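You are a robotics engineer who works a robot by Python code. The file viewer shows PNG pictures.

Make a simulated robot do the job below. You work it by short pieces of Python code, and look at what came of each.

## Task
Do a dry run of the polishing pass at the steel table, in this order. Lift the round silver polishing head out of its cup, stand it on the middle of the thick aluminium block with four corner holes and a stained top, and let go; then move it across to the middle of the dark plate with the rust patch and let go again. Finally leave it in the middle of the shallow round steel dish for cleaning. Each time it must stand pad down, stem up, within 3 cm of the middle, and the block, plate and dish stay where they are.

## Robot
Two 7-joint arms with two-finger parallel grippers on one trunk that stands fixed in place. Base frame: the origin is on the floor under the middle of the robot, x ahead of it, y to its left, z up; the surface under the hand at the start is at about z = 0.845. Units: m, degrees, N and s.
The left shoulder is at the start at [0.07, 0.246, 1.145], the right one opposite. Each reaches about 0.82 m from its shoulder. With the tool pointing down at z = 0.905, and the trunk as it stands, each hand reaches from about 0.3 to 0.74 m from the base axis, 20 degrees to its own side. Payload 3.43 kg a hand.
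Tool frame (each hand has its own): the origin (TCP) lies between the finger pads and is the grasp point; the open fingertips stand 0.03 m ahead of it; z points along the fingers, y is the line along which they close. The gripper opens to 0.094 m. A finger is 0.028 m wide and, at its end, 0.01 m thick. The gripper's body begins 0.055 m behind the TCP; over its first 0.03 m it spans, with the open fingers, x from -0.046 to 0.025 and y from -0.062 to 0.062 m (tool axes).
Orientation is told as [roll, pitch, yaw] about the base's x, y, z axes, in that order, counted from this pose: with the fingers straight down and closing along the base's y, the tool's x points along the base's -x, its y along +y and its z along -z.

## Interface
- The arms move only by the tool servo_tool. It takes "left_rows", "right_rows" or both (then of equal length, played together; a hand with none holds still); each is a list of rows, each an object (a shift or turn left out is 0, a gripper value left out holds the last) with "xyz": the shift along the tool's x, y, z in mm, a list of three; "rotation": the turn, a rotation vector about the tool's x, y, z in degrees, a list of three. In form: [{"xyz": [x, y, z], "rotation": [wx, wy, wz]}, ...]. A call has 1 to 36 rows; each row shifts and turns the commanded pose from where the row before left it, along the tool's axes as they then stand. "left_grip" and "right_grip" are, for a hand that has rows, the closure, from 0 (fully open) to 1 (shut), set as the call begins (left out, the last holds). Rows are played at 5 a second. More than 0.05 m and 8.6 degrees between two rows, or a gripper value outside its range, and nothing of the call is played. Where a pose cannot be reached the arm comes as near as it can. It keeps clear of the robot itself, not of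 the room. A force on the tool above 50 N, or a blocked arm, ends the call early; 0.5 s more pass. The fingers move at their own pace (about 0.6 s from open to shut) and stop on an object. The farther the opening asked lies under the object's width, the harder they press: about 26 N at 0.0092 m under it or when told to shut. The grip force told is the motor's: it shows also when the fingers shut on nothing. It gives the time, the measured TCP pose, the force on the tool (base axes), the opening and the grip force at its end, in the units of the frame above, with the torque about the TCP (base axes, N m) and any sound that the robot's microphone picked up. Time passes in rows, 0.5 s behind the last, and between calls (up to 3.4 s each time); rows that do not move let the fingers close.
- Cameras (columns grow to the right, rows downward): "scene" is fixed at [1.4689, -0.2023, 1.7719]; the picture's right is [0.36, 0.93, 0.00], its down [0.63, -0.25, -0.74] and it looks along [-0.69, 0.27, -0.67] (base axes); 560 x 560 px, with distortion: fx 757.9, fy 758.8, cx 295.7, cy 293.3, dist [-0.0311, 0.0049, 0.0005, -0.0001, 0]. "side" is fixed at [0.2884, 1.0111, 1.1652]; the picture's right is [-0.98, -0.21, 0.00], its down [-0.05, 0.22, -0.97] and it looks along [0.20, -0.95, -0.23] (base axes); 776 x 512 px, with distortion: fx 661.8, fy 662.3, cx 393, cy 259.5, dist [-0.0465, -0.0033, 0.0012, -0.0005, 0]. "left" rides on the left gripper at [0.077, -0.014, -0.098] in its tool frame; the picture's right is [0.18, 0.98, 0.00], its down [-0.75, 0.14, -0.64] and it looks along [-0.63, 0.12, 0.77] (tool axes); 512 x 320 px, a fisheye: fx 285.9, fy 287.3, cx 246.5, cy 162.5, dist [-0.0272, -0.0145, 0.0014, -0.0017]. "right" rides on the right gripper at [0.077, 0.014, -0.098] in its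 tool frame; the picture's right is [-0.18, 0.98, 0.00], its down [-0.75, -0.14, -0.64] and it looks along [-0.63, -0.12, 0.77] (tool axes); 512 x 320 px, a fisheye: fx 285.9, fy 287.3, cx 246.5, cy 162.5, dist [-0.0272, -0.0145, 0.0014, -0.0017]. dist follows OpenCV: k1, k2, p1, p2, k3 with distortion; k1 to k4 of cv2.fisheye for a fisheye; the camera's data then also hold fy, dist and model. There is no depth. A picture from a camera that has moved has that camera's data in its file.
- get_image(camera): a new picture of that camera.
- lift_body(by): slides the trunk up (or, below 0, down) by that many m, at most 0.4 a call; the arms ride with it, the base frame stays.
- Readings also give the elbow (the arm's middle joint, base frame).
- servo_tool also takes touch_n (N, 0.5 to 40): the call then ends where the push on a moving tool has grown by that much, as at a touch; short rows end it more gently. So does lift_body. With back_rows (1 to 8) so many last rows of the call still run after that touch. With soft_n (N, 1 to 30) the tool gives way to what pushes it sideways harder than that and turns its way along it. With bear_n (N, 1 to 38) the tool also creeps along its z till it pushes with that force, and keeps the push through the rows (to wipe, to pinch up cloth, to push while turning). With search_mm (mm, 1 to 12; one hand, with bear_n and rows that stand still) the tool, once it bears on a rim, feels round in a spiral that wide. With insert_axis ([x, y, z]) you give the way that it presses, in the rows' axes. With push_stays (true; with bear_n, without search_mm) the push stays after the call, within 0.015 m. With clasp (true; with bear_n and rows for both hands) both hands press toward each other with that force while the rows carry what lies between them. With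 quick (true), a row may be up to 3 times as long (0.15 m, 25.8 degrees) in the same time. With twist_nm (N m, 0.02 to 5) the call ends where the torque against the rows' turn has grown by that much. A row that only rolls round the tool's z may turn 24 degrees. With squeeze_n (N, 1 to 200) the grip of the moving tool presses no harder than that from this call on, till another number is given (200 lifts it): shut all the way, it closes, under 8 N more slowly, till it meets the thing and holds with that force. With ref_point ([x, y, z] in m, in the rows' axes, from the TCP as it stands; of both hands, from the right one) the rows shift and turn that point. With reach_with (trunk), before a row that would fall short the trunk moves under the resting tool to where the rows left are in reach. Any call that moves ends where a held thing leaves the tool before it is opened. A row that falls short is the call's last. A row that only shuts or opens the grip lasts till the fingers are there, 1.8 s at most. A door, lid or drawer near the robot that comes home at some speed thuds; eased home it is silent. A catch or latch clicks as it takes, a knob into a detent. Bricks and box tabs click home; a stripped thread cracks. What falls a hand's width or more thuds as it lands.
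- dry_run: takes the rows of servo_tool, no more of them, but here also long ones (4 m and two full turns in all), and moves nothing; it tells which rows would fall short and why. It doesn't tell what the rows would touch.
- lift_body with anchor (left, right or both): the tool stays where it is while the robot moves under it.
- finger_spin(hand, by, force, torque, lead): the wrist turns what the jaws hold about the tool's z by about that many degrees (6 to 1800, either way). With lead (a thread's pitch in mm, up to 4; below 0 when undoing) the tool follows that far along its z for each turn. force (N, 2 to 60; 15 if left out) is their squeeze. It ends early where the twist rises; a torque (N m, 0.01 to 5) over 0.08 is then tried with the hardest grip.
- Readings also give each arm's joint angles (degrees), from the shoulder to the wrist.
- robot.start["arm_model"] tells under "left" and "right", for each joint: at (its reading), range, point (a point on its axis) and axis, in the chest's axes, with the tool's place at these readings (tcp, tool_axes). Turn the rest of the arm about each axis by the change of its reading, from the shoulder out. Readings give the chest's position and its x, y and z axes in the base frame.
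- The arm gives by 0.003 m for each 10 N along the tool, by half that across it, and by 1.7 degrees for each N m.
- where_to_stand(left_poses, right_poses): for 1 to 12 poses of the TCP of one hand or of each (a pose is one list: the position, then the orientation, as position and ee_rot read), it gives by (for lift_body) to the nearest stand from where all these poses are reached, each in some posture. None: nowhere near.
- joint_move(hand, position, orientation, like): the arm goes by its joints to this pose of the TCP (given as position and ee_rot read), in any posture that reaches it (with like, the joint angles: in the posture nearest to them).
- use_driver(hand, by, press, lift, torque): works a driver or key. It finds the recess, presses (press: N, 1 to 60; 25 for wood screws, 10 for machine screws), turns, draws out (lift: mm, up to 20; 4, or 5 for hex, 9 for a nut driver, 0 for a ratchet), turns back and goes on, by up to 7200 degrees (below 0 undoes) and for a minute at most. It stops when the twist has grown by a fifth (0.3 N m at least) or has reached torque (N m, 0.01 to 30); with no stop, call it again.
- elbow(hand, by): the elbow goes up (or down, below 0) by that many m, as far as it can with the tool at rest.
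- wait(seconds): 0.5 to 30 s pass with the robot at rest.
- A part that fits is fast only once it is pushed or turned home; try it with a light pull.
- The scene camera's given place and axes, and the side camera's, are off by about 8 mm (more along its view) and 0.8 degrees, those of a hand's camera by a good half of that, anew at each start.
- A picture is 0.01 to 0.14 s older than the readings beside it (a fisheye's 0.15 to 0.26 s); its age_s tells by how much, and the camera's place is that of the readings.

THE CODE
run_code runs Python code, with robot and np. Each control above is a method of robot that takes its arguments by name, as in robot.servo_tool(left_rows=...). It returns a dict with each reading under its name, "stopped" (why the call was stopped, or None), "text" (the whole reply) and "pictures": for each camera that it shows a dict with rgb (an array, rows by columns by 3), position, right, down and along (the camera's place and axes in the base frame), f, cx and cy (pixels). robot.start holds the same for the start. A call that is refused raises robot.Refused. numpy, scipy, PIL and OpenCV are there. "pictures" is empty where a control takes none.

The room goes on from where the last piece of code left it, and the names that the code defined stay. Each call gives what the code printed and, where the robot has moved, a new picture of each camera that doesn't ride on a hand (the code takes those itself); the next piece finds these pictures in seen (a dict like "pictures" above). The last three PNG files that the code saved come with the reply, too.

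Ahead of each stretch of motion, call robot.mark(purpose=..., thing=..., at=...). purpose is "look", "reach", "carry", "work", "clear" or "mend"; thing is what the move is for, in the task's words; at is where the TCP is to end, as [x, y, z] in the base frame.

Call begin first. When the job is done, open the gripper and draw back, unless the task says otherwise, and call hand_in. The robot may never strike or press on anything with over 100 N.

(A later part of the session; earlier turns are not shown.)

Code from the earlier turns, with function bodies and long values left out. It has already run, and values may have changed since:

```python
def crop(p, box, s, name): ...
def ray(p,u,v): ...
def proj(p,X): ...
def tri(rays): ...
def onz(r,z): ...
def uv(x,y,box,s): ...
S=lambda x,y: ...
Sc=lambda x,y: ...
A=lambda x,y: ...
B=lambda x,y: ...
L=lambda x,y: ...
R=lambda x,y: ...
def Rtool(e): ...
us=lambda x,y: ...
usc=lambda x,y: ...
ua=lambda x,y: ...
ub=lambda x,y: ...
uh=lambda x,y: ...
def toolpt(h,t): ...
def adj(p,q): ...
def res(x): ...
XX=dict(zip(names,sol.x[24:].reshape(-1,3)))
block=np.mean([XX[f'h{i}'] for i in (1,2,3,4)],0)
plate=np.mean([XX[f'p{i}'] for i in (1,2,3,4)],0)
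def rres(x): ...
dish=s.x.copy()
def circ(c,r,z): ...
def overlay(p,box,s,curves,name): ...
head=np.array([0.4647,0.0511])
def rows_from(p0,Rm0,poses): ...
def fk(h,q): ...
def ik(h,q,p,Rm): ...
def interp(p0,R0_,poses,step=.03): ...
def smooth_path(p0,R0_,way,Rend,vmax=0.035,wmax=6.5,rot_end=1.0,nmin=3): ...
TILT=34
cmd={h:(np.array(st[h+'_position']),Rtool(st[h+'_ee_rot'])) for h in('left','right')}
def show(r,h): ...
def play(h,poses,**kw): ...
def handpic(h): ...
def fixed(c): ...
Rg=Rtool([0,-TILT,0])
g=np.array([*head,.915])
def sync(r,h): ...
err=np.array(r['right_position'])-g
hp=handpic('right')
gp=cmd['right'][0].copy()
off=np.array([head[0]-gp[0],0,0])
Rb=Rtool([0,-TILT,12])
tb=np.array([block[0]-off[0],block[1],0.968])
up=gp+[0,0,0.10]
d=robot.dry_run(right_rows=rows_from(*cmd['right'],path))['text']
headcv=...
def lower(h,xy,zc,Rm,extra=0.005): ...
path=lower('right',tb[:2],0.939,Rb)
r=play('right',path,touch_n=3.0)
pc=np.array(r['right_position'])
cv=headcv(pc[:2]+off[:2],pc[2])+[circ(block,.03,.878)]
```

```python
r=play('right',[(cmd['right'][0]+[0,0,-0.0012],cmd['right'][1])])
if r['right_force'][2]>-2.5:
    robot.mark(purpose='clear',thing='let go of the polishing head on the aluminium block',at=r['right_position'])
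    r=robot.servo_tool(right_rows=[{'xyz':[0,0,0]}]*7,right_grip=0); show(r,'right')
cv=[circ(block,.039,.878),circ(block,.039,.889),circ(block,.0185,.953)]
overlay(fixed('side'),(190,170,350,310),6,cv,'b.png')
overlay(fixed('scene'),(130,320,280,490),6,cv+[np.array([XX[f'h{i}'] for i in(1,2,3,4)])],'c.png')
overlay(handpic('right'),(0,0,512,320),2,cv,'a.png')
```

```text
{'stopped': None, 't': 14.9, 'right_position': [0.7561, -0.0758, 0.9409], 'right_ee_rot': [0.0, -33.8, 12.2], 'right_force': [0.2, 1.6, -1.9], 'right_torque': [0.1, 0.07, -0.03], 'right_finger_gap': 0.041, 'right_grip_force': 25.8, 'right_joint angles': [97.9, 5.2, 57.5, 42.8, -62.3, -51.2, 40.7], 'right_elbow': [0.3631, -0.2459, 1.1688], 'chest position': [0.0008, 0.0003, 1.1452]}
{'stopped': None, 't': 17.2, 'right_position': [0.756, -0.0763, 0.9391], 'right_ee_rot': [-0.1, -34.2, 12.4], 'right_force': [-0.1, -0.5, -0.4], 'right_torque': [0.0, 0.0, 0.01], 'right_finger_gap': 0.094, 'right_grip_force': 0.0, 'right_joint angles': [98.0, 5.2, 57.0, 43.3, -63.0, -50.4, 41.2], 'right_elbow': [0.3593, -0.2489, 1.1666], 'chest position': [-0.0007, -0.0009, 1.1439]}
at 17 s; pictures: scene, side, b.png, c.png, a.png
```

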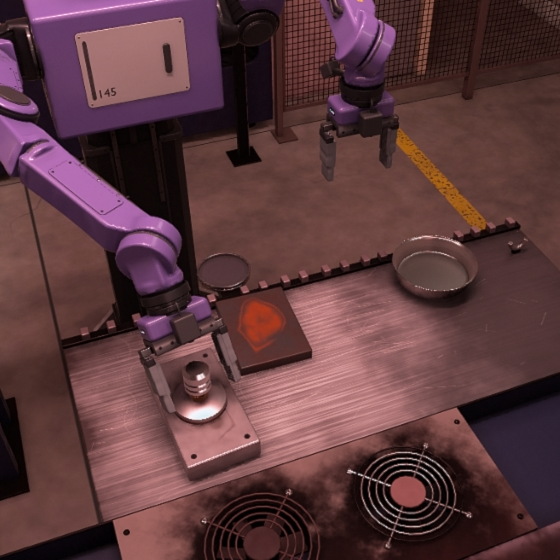

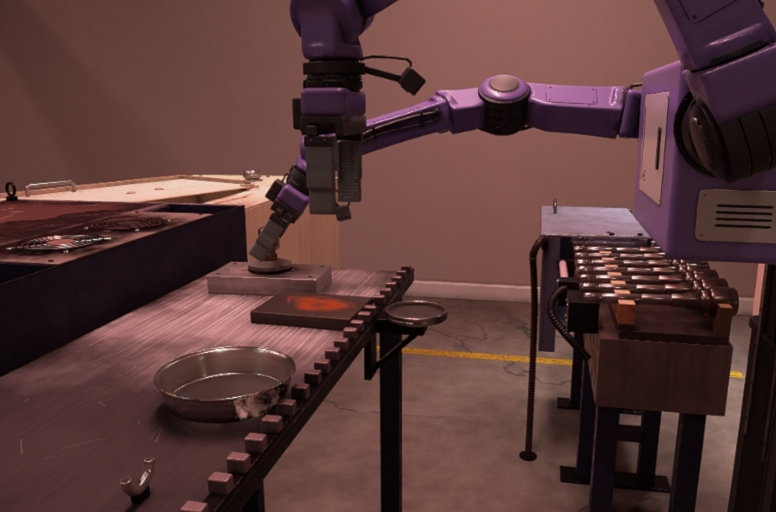

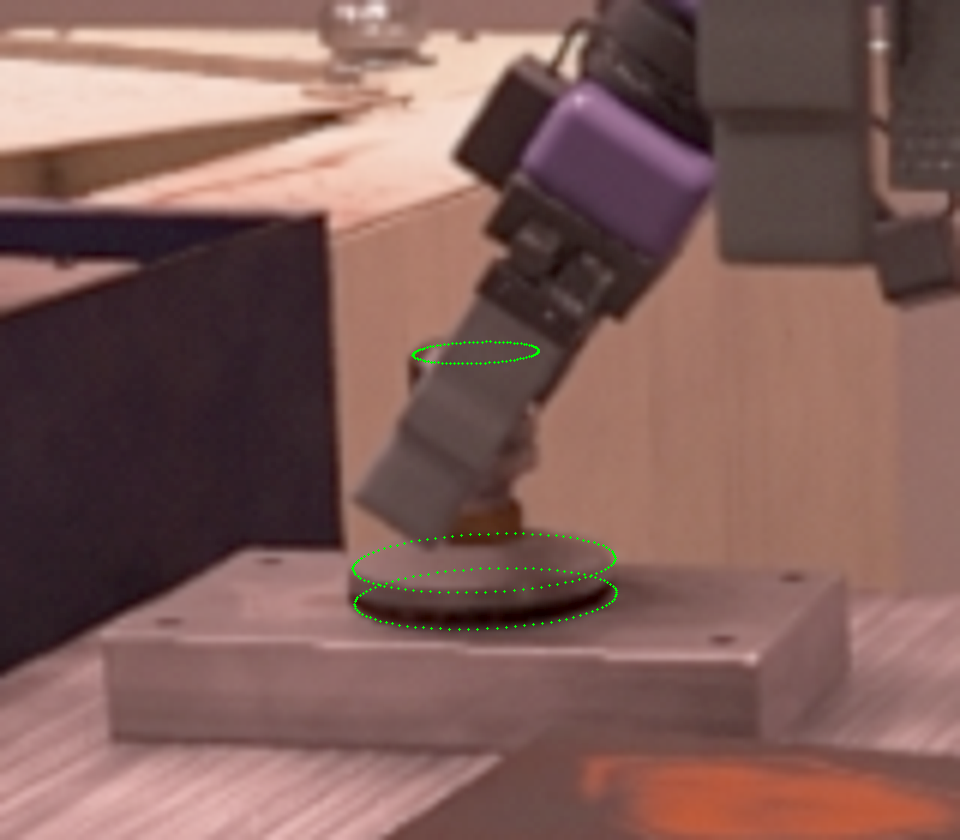

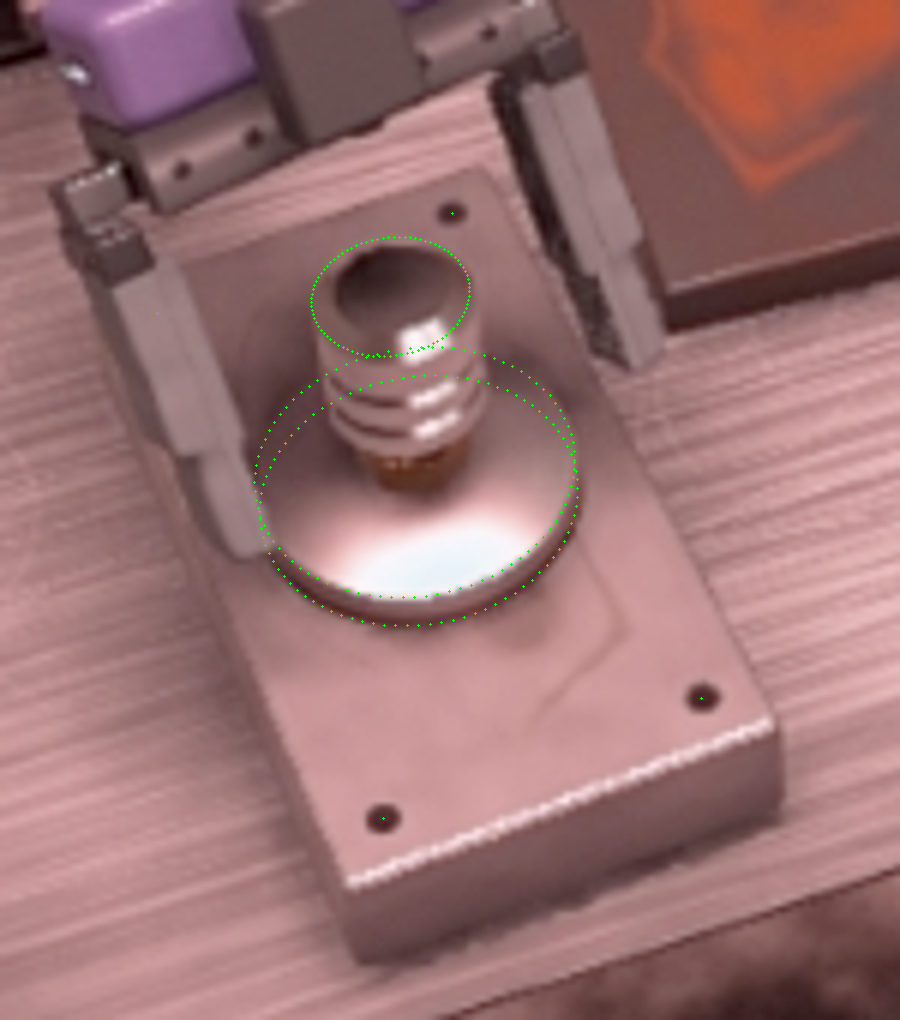

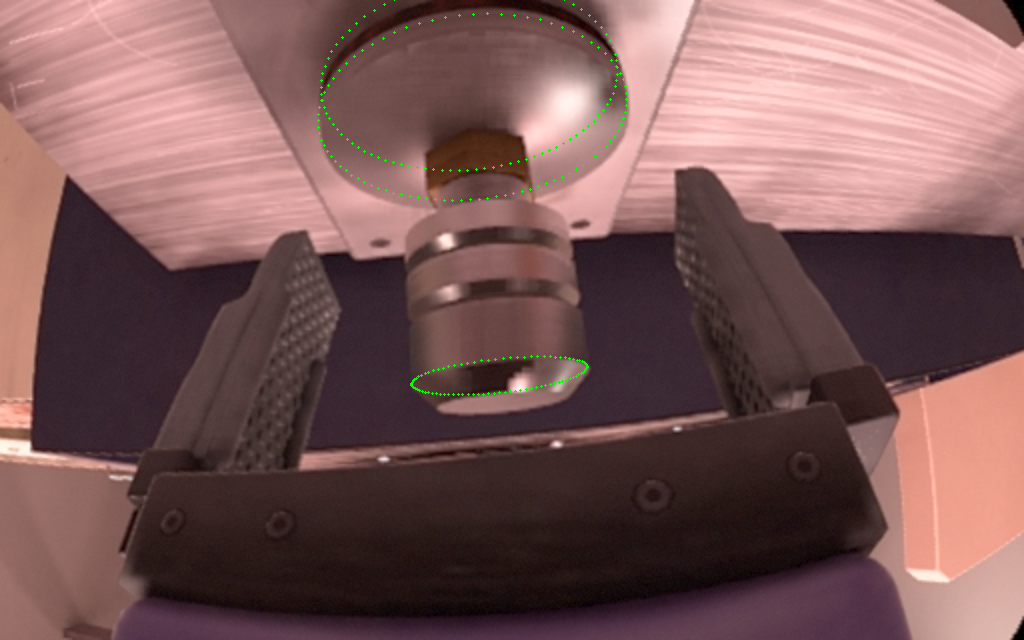

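```python
r=robot.wait(seconds=1.0)
robot.mark(purpose='reach',thing='polishing head on the aluminium block',at=r['right_position'])
r=robot.servo_tool(right_rows=[{'xyz':[0,0,0]}],right_grip=1); show(r,'right')
assert 0.034<r['right_finger_gap']<0.044 and r['right_grip_force']>20
sync(r,'right'); gp=cmd['right'][0].copy()
hgt=gp[2]-0.878; zc=0.8624+hgt
tp=np.array([plate[0]-0.001,plate[1],zc+0.014])
up=gp+[0,0,0.05]; ov=np.array([tp[0],tp[1],0.985])
path=smooth_path(*cmd['right'],[up,up,ov,ov,tp],Rb,vmax=0.028)
print(np.array([p for p,_ in path]).round(3))
d=robot.dry_run(right_rows=rows_from(*cmd['right'],path))['text']; print(d)
assert 'every row' in d
robot.mark(purpose='carry',thing='polishing head to the dark plate with the rust patch',at=[float(tp[0]),float(tp[1]),float(zc)])
r=play('right',path)
assert not r['stopped']
sync(r,'right')
r=play('right',lower('right',tp[:2],zc,Rb),touch_n=4.0)
cv=[circ(plate,.039,.8624),circ(plate,.039,.8734),circ(plate,.0185,.9374)]
overlay(fixed('side'),(230,200,390,340),6,cv,'b.png')
overlay(fixed('scene'),(190,240,340,390),6,cv+[np.array([XX[f'p{i}'] for i in(1,2,3,4)])],'c.png')
```

```text
{'stopped': None, 't': 19.4, 'right_position': [0.7563, -0.0765, 0.9389], 'right_ee_rot': [-0.2, -34.2, 12.5], 'right_force': [0.2, -0.9, 0.7], 'right_torque': [0.01, -0.01, 0.02], 'right_finger_gap': 0.0413, 'right_grip_force': 26.0, 'right_joint angles': [97.9, 5.1, 57.0, 43.1, -62.9, -50.5, 41.0], 'right_elbow': [0.3595, -0.2485, 1.17], 'chest position': [-0.0008, -0.001, 1.1439]}
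[[ 0.756 -0.076  0.943]
 [ 0.756 -0.076  0.953]
 [ 0.752 -0.072  0.967]
 [ 0.741 -0.06   0.977]
 [ 0.725 -0.043  0.982]
 [ 0.708 -0.024  0.984]
 [ 0.69  -0.004  0.984]
 [ 0.672  0.015  0.983]
 [ 0.655  0.034  0.98 ]
 [ 0.639  0.051  0.975]
 [ 0.628  0.064  0.965]
 [ 0.623  0.068  0.951]
 [ 0.623  0.068  0.941]
 [ 0.623  0.068  0.937]]
every row is in reach
{'stopped': None, 't': 22.7, 'right_position': [0.6251, 0.0667, 0.9376], 'right_ee_rot': [0.0, -33.8, 12.2], 'right_force': [0.4, 0.0, -4.5], 'right_torque': [-0.02, 0.02, 0.05], 'right_finger_gap': 0.0413, 'right_grip_force': 25.7, 'right_joint angles': [114.2, -5.7, 47.7, 72.5, -72.0, -48.0, 81.3], 'right_elbow': [0.3396, -0.1937, 1.2439], 'chest position': [0.0006, -0.0, 1.1451]}
{'stopped': "stopped in row 8 (right hand): the force on the tool changed by as much as was asked; the commanded pose now lies on the row's line, as far along as the tool got", 't': 24.8, 'right_position': [0.6218, 0.0691, 0.9245], 'right_ee_rot': [-0.1, -33.7, 11.8], 'right_force': [-0.3, 0.2, -2.8], 'right_torque': [-0.05, -0.06, 0.01], 'right_finger_gap': 0.0413, 'right_grip_force': 26.5, 'right_joint angles': [112.9, -6.5, 47.0, 72.2, -73.9, -47.6, 83.5], 'right_elbow': [0.3406, -0.1903, 1.2357], 'chest position': [0.0002, -0.0, 1.1456]}
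at 25 s; pictures: scene, side, b.png, c.png
```

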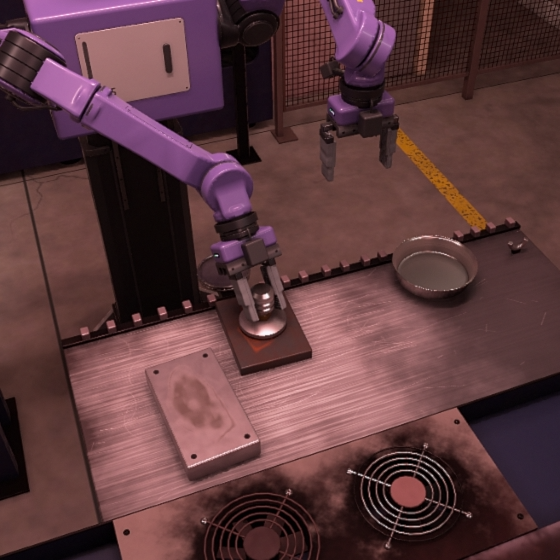

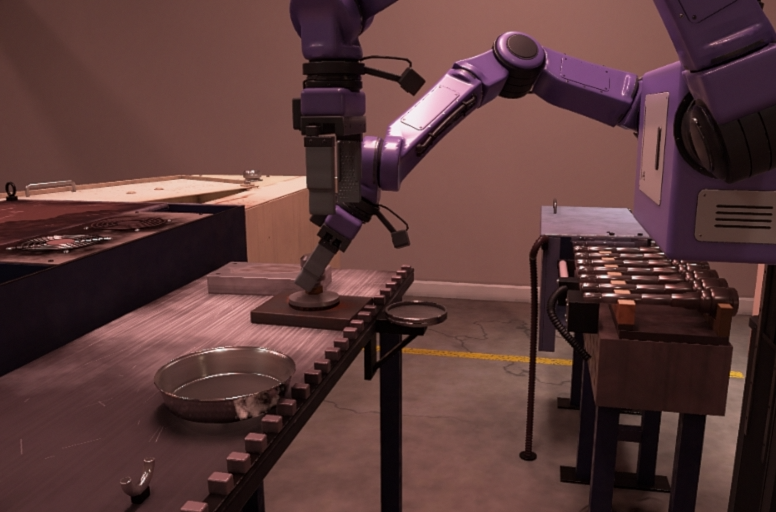

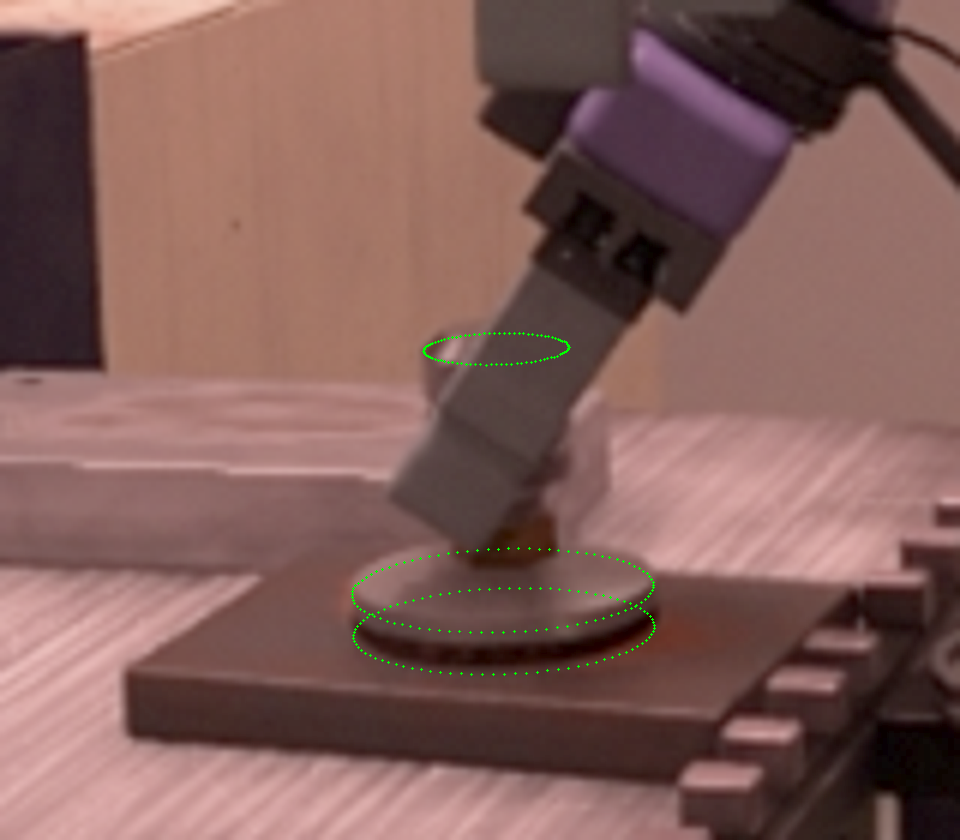

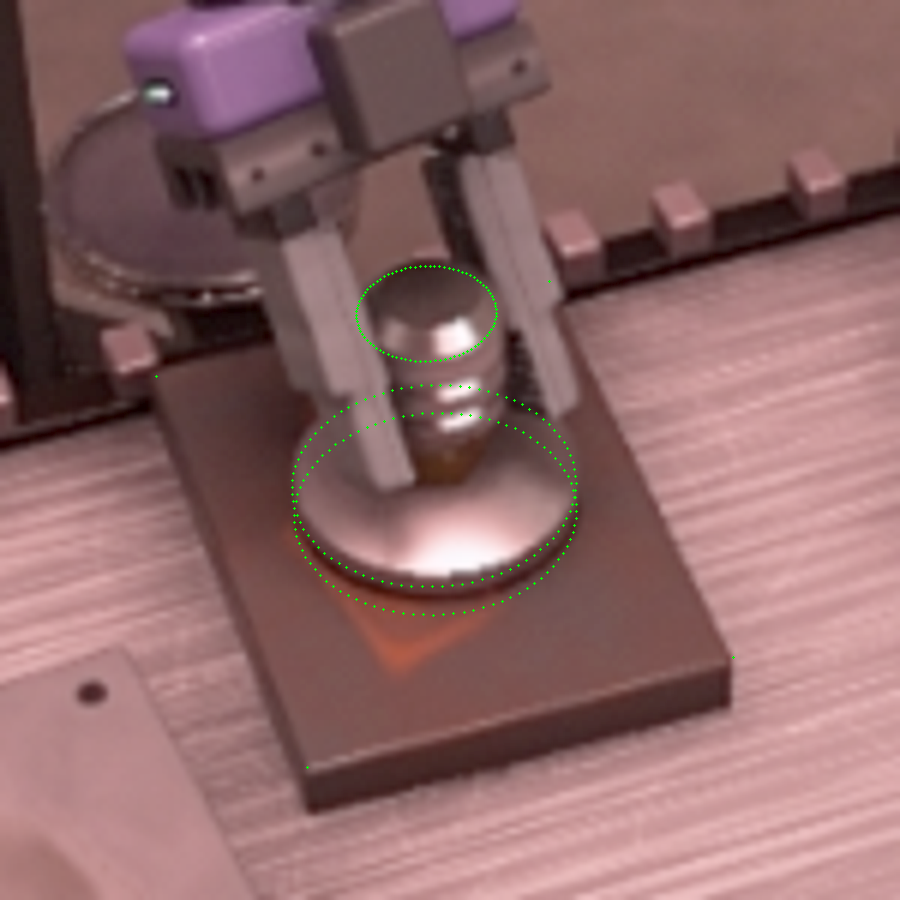

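```python
sync(r,'right'); gp=cmd['right'][0].copy(); Rn=cmd['right'][1]
back=gp-0.10*Rn[:,2]+[0,0,0.02]
end=np.array([0.54,-0.15,1.07])
path=smooth_path(*cmd['right'],[back,back,back+[0,-0.05,0.03],end],Rn,vmax=0.038)
print(np.array([p for p,_ in path]).round(3))
d=robot.dry_run(right_rows=rows_from(*cmd['right'],path))['text']; print(d)
assert 'every row' in d
robot.mark(purpose='clear',thing='let go of the polishing head on the dark plate',at=[float(v) for v in end])
r=robot.servo_tool(right_rows=[{'xyz':[0,0,0]}],right_grip=0); show(r,'right')
assert r['right_finger_gap']>0.085
r=play('right',path)
print(r['left_position'],r['left_ee_rot'])
overlay(fixed('side'),(230,200,390,340),6,cv,'b.png')
overlay(fixed('scene'),(190,240,340,390),6,cv+[np.array([XX[f'p{i}'] for i in(1,2,3,4)])],'c.png')
overlay(handpic('left'),(0,0,512,320),2,cv,'a.png')
```

```text
[[ 0.619  0.069  0.929]
 [ 0.612  0.067  0.942]
 [ 0.602  0.065  0.963]
 [ 0.589  0.061  0.988]
 [ 0.575  0.049  1.016]
 [ 0.567  0.022  1.037]
 [ 0.561 -0.012  1.049]
 [ 0.556 -0.047  1.057]
 [ 0.552 -0.079  1.062]
 [ 0.547 -0.108  1.066]
 [ 0.543 -0.13   1.068]
 [ 0.541 -0.145  1.07 ]
 [ 0.54  -0.15   1.07 ]]
every row is in reach
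{'stopped': None, 't': 25.6, 'right_position': [0.623, 0.0697, 0.9253], 'right_ee_rot': [-0.1, -33.8, 11.7], 'right_force': [0.5, -0.3, 0.1], 'right_torque': [0.02, 0.04, 0.01], 'right_finger_gap': 0.0941, 'right_grip_force': 0.1, 'right_joint angles': [112.8, -6.5, 47.0, 72.1, -73.9, -47.5, 83.5], 'right_elbow': [0.3406, -0.1903, 1.2357], 'chest position': [-0.0013, -0.0008, 1.1454]}
{'stopped': None, 't': 28.7, 'right_position': [0.5382, -0.1507, 1.0695], 'right_ee_rot': [0.1, -34.0, 11.8], 'right_force': [-0.4, -0.1, 0.8], 'right_torque': [-0.03, 0.0, -0.05], 'right_finger_gap': 0.0941, 'right_grip_force': 0.0, 'right_joint angles': [145.4, 38.7, 42.1, 116.4, -70.6, -54.4, 72.4], 'right_elbow': [0.2257, -0.4118, 1.3287], 'chest position': [-0.0015, -0.001, 1.1457]}
[0.5178, 0.2779, 1.0806] [-0.1, 0.0, 0.1]
at 29 s; pictures: scene, side, b.png, c.png, a.png
```

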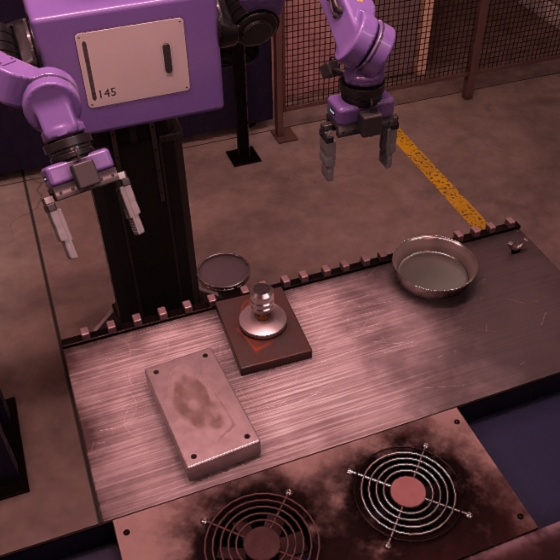

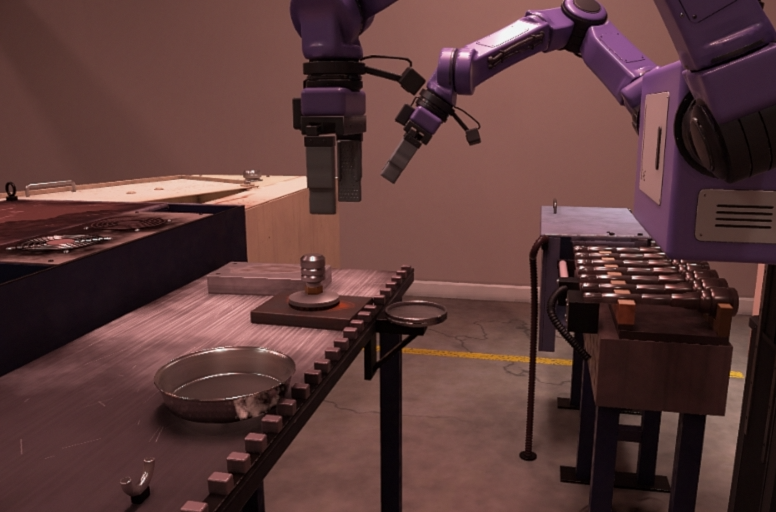

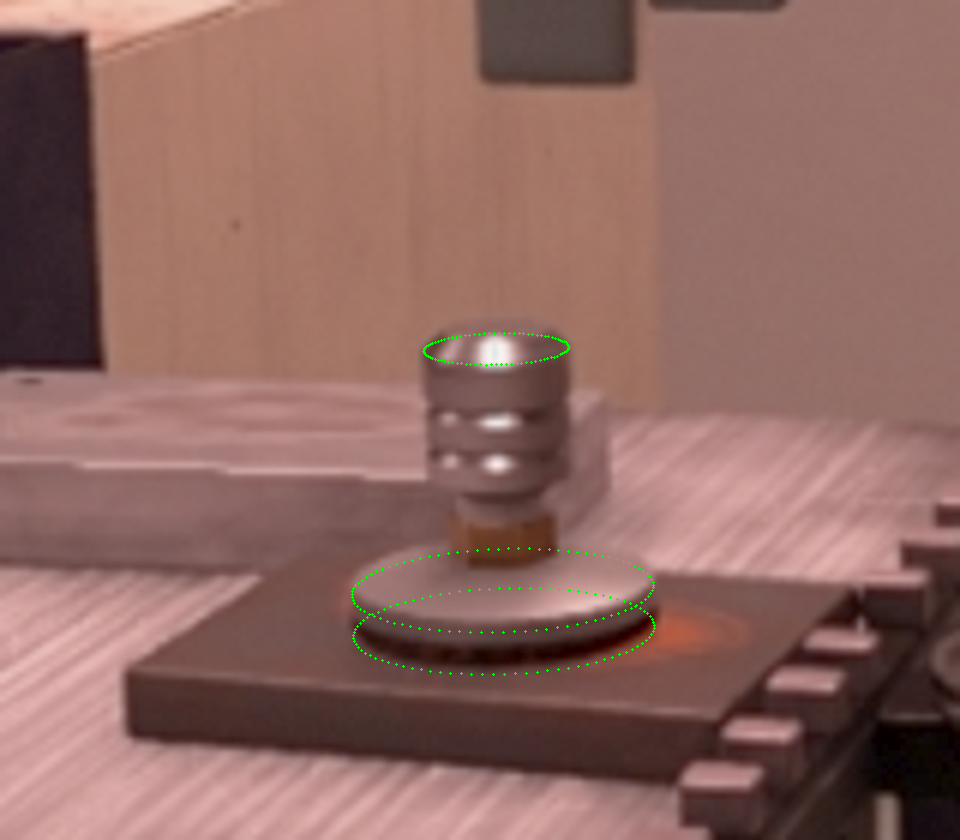

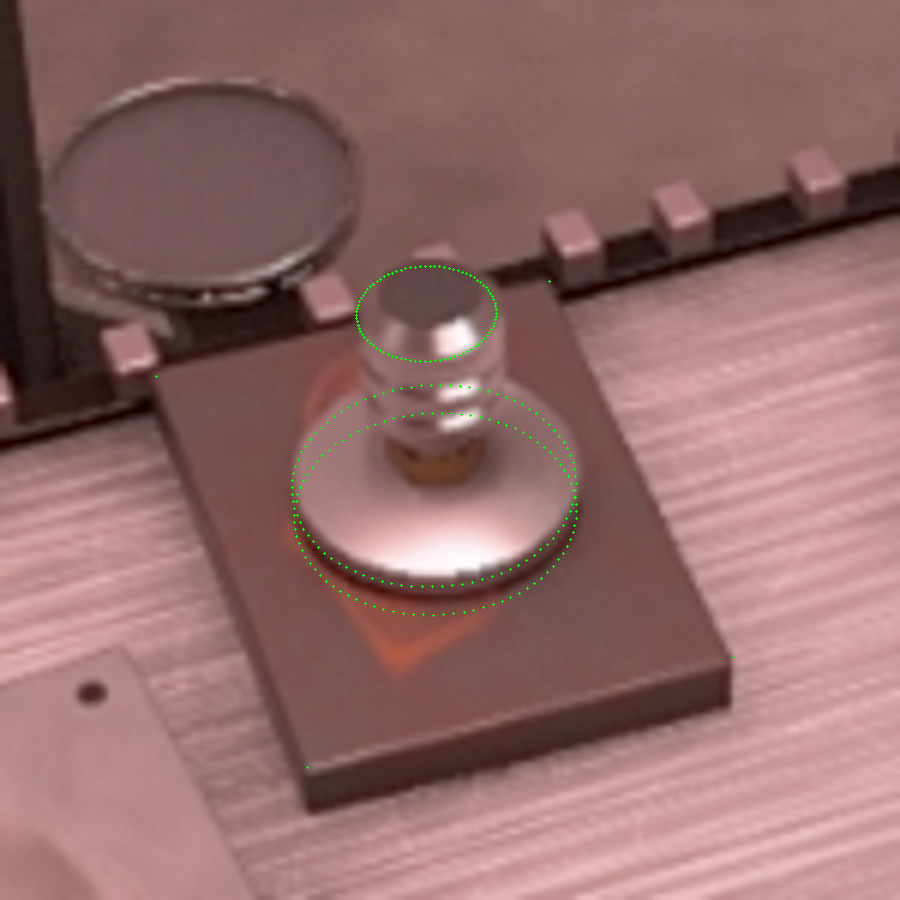

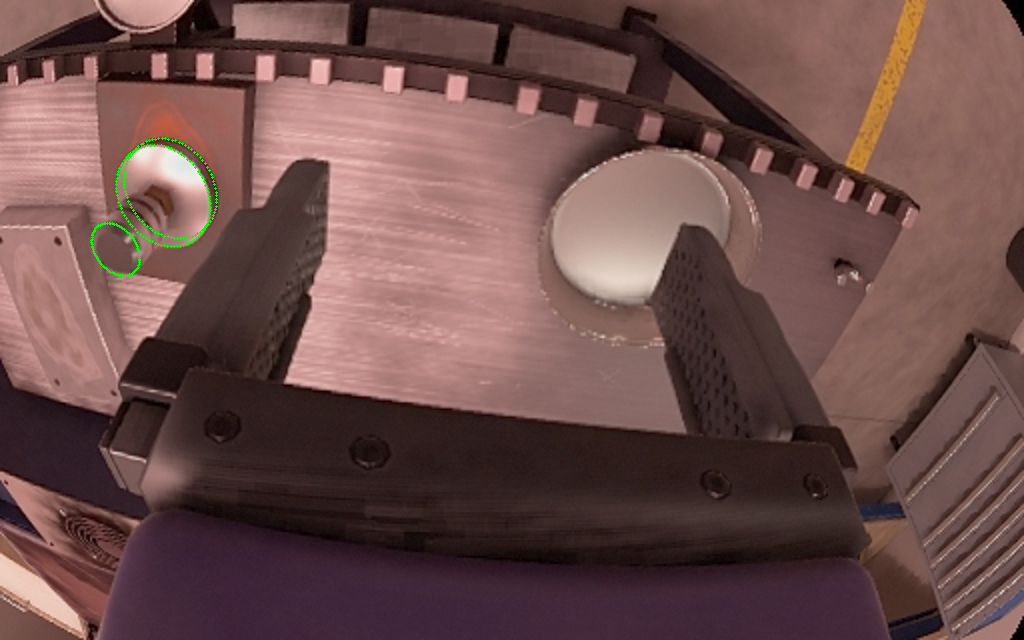

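```python
sync(r,'left')
Rl=Rtool([0,0,0]); gl=np.array([0.6232,0.069,0.926]); ov=gl+[0,0,0.13]
path=smooth_path(*cmd['left'],[ov,ov,ov-[0,0,0.02],ov-[0,0,0.04],gl],Rl,vmax=0.033)
print(np.array([p for p,_ in path]).round(3))
td=np.array([dish[0],dish[1],0.912])
test=path+[(gl+[0,0,.07],Rl),(td+[0,0,.085],Rl),(td,Rl),(td+[0,0,.15],Rl)]
d=robot.dry_run(left_rows=rows_from(*cmd['left'],test))['text']; print(d)
assert 'every row' in d
robot.mark(purpose='reach',thing='polishing head on the dark plate',at=[float(v) for v in gl])
r=play('left',path)
err=np.array(r['left_position'])-gl; print(err)
if np.linalg.norm(err)<0.004 and not r['stopped']:
    r=robot.servo_tool(left_rows=[{'xyz':[0,0,0]}],left_grip=1); show(r,'left')
overlay(fixed('side'),(230,200,390,340),6,cv,'b.png')
overlay(handpic('left'),(0,0,512,320),2,cv,'a.png')
```

```text
[[0.52  0.274 1.08 ]
 [0.525 0.265 1.079]
 [0.532 0.249 1.077]
 [0.542 0.23  1.075]
 [0.554 0.206 1.072]
 [0.567 0.18  1.069]
 [0.581 0.152 1.065]
 [0.596 0.124 1.06 ]
 [0.61  0.095 1.053]
 [0.621 0.073 1.036]
 [0.623 0.069 1.007]
 [0.623 0.069 0.98 ]
 [0.623 0.069 0.958]
 [0.623 0.069 0.941]
 [0.623 0.069 0.93 ]
 [0.623 0.069 0.926]]
every row is in reach
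{'stopped': None, 't': 32.4, 'left_position': [0.6213, 0.0694, 0.9259], 'left_ee_rot': [-0.1, 0.0, 0.1], 'left_force': [-0.7, 0.5, -0.2], 'left_torque': [-0.02, 0.01, -0.02], 'left_finger_gap': 0.094, 'left_grip_force': 0.1, 'left_joint angles': [117.5, -12.9, 13.3, 55.5, 13.4, -72.6, 40.8], 'left_elbow': [0.3281, 0.176, 1.2493], 'chest position': [-0.0014, -0.0011, 1.1449]}
[-0.0019  0.0004 -0.0001]
{'stopped': None, 't': 33.1, 'left_position': [0.6215, 0.0692, 0.9259], 'left_ee_rot': [-0.1, 0.0, 0.1], 'left_force': [-0.1, 0.0, -0.4], 'left_torque': [0.01, 0.0, 0.02], 'left_finger_gap': 0.0, 'left_grip_force': 20.3, 'left_joint angles': [117.4, -12.9, 13.3, 55.3, 13.4, -72.7, 40.9], 'left_elbow': [0.3312, 0.1759, 1.2476], 'chest position': [-0.0016, -0.0012, 1.1449]}
at 33 s; pictures: scene, side, b.png, a.png
```

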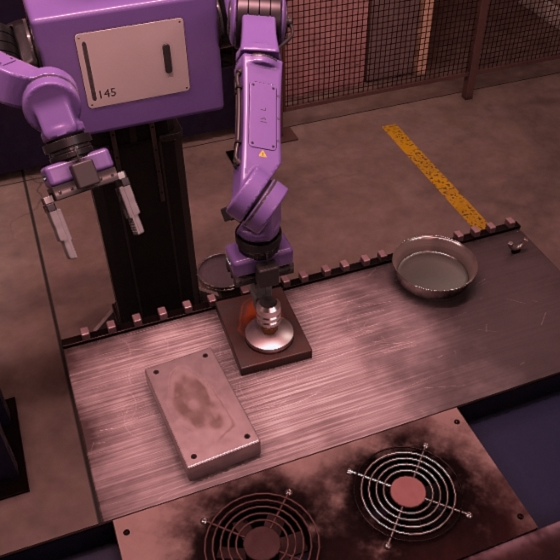

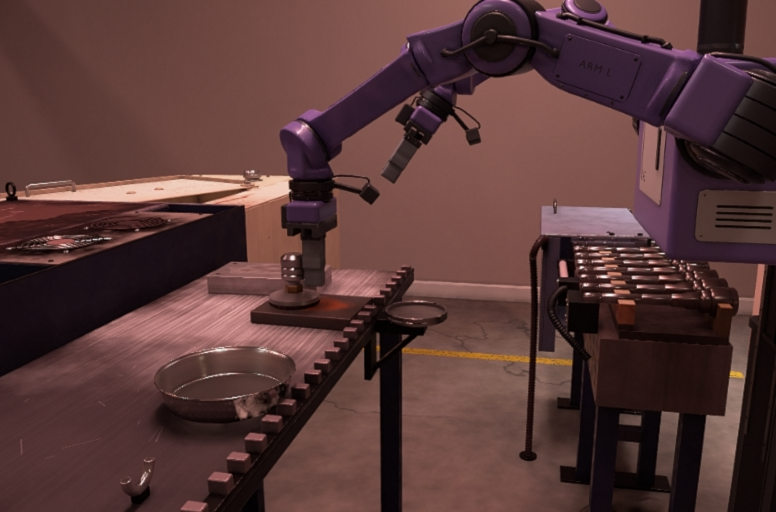

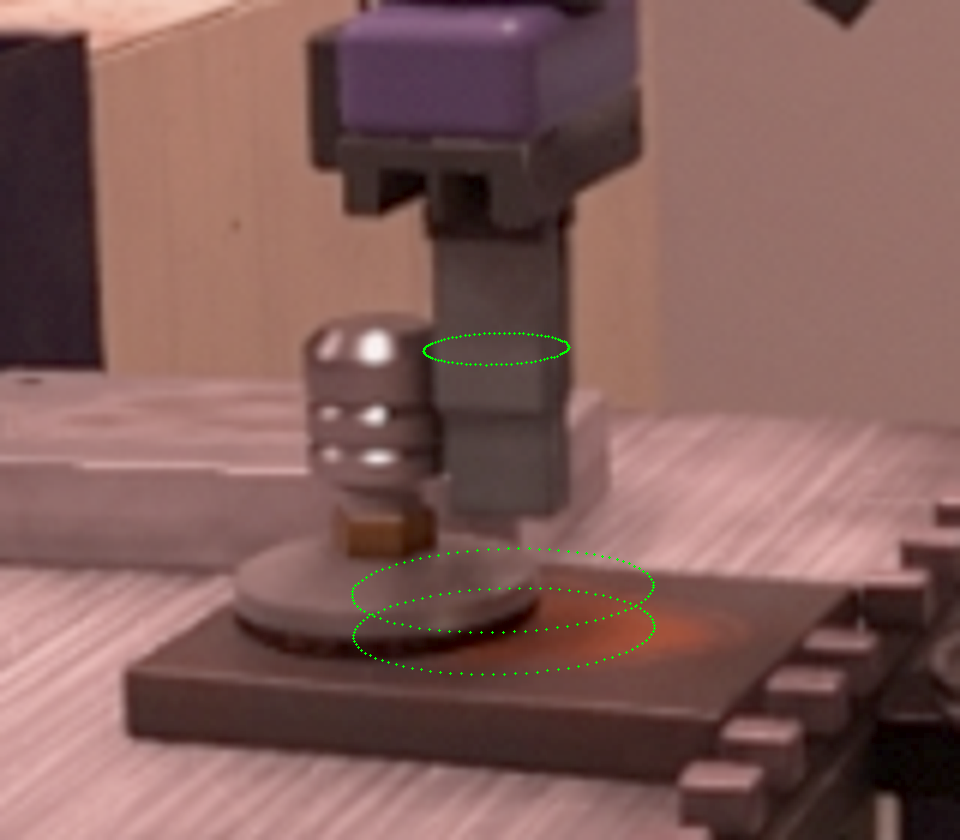

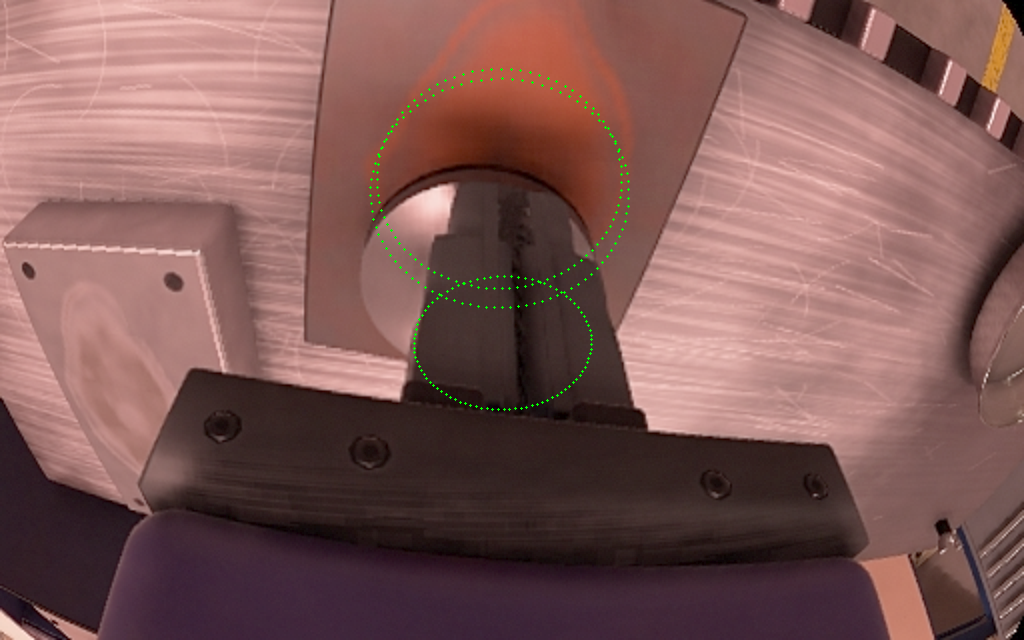

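```python
ps=fixed('scene'); pd=fixed('side')
crop(ps,(190,240,340,390),6,'c0.png')
top=tri([ray(ps,267.2,310.5), ray(pd,*uv(374,322,(230,200),6))]); print(top)
hx=np.array([0.655,0.069])
cv2_=[circ(hx,.039,.8624),circ(hx,.039,.8744),circ(hx,.0185,.9384)]
overlay(pd,(230,200,390,340),6,cv2_,'b.png')
overlay(ps,(190,240,340,390),6,cv2_+[np.array([XX[f'p{i}'] for i in(1,2,3,4)])],'c.png')
overlay(handpic('left'),(0,0,512,320),2,cv2_,'a.png')
sync(r,'left')
for tl in (0,8,15):
    Rt=Rtool([0,-tl,0]); g2=np.array([*hx,.926])
    print(tl,robot.dry_run(left_rows=rows_from(*cmd['left'],[(g2,Rt),(g2+[0,0,.07],Rt),(td+[0,0,.085],Rt),(td,Rt)]))['text'], ik('left',np.array(r['left_joint angles']),g2,Rt))
```

```text
(array([0.6635, 0.0625, 0.9385]), [0.0045, 0.0045])
0 every row is in reach (array([107.05211601, -13.33759872,  12.90112189,  36.43111186,
        15.12919458, -83.67036948,  43.60306562]), np.float64(0.017364575630333896))
8 every row is in reach (array([115.89419731, -14.09623162,  11.05343408,  52.44145983,
         9.98000573, -64.7472828 ,  38.69017949]), np.float64(0.0021094696981670347))
15 every row is in reach (array([121.21059606, -15.67395433,   9.60007612,  62.36999612,
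         6.18377607, -50.68476278,  36.18078974]), np.float64(0.0092922923977636))
at 33 s; pictures: scene, side, b.png, c.png, a.png
```

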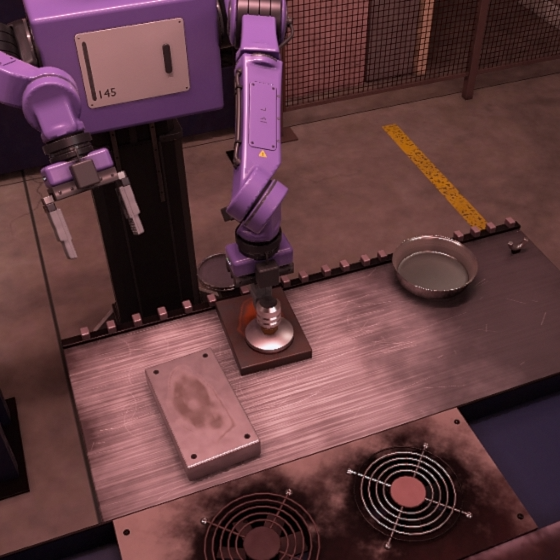

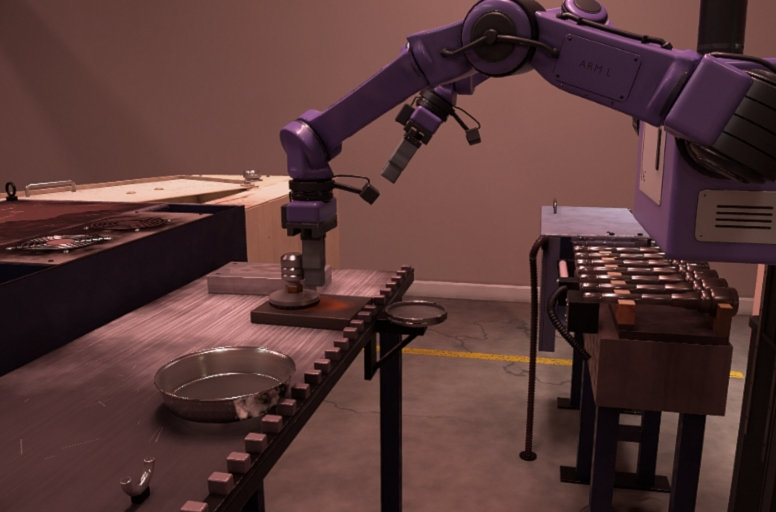

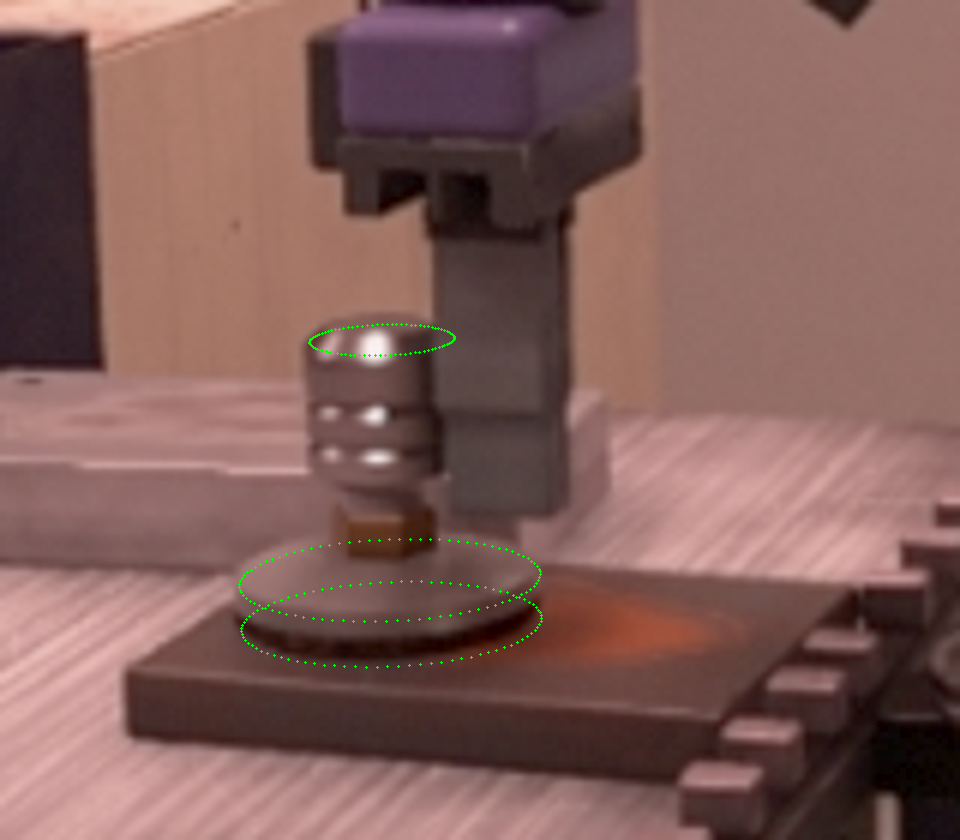

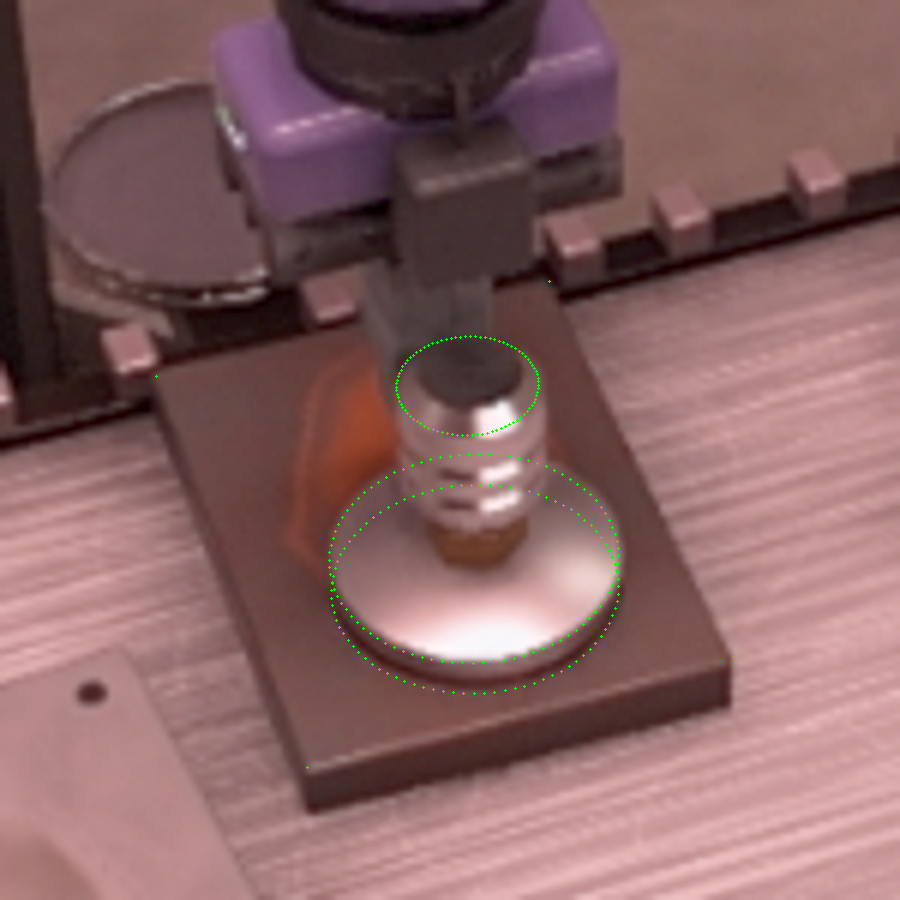

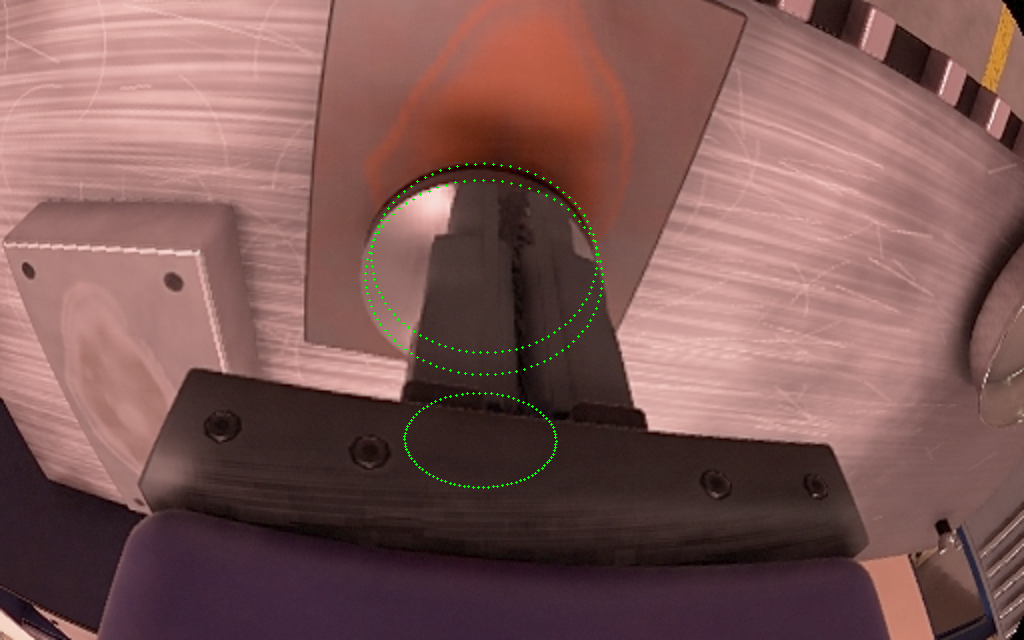

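```python
hx=np.array([0.6562,0.069]); g2=np.array([*hx,.926])
robot.mark(purpose='mend',thing='polishing head on the dark plate, gripped anew after a missed grip',at=[float(v) for v in g2])
r=robot.servo_tool(left_rows=[{'xyz':[0,0,0]}],left_grip=0); show(r,'left')
assert r['left_finger_gap']>0.085
sync(r,'left')
r=play('left',smooth_path(*cmd['left'],[g2+[0.0005,0,0]],Rl,vmax=0.014))
cv2_=[circ(hx,.039,.8624),circ(hx,.039,.8744),circ(hx,.0185,.9384)]
overlay(fixed('side'),(230,200,390,340),6,cv2_,'b.png')
overlay(fixed('scene'),(190,240,340,390),6,cv2_,'c.png')
overlay(handpic('left'),(0,0,512,320),2,cv2_,'a.png')
```

```text
{'stopped': None, 't': 34.1, 'left_position': [0.6226, 0.0694, 0.9253], 'left_ee_rot': [-0.1, 0.0, 0.1], 'left_force': [0.2, -0.5, 0.7], 'left_torque': [-0.02, 0.02, -0.02], 'left_finger_gap': 0.0934, 'left_grip_force': 0.2, 'left_joint angles': [117.5, -12.9, 13.3, 55.3, 13.4, -72.7, 41.0], 'left_elbow': [0.3312, 0.1759, 1.2476], 'chest position': [-0.0015, -0.0012, 1.1449]}
{'stopped': None, 't': 35.4, 'left_position': [0.655, 0.0685, 0.9256], 'left_ee_rot': [-0.1, 0.1, 0.1], 'left_force': [0.3, 1.0, -0.1], 'left_torque': [-0.01, 0.01, 0.02], 'left_finger_gap': 0.0934, 'left_grip_force': 0.0, 'left_joint angles': [106.7, -13.5, 12.7, 35.5, 15.6, -84.5, 43.8], 'left_elbow': [0.3434, 0.1749, 1.1961], 'chest position': [-0.0013, -0.0011, 1.1449]}
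at 35 s; pictures: scene, side, b.png, c.png, a.png
```

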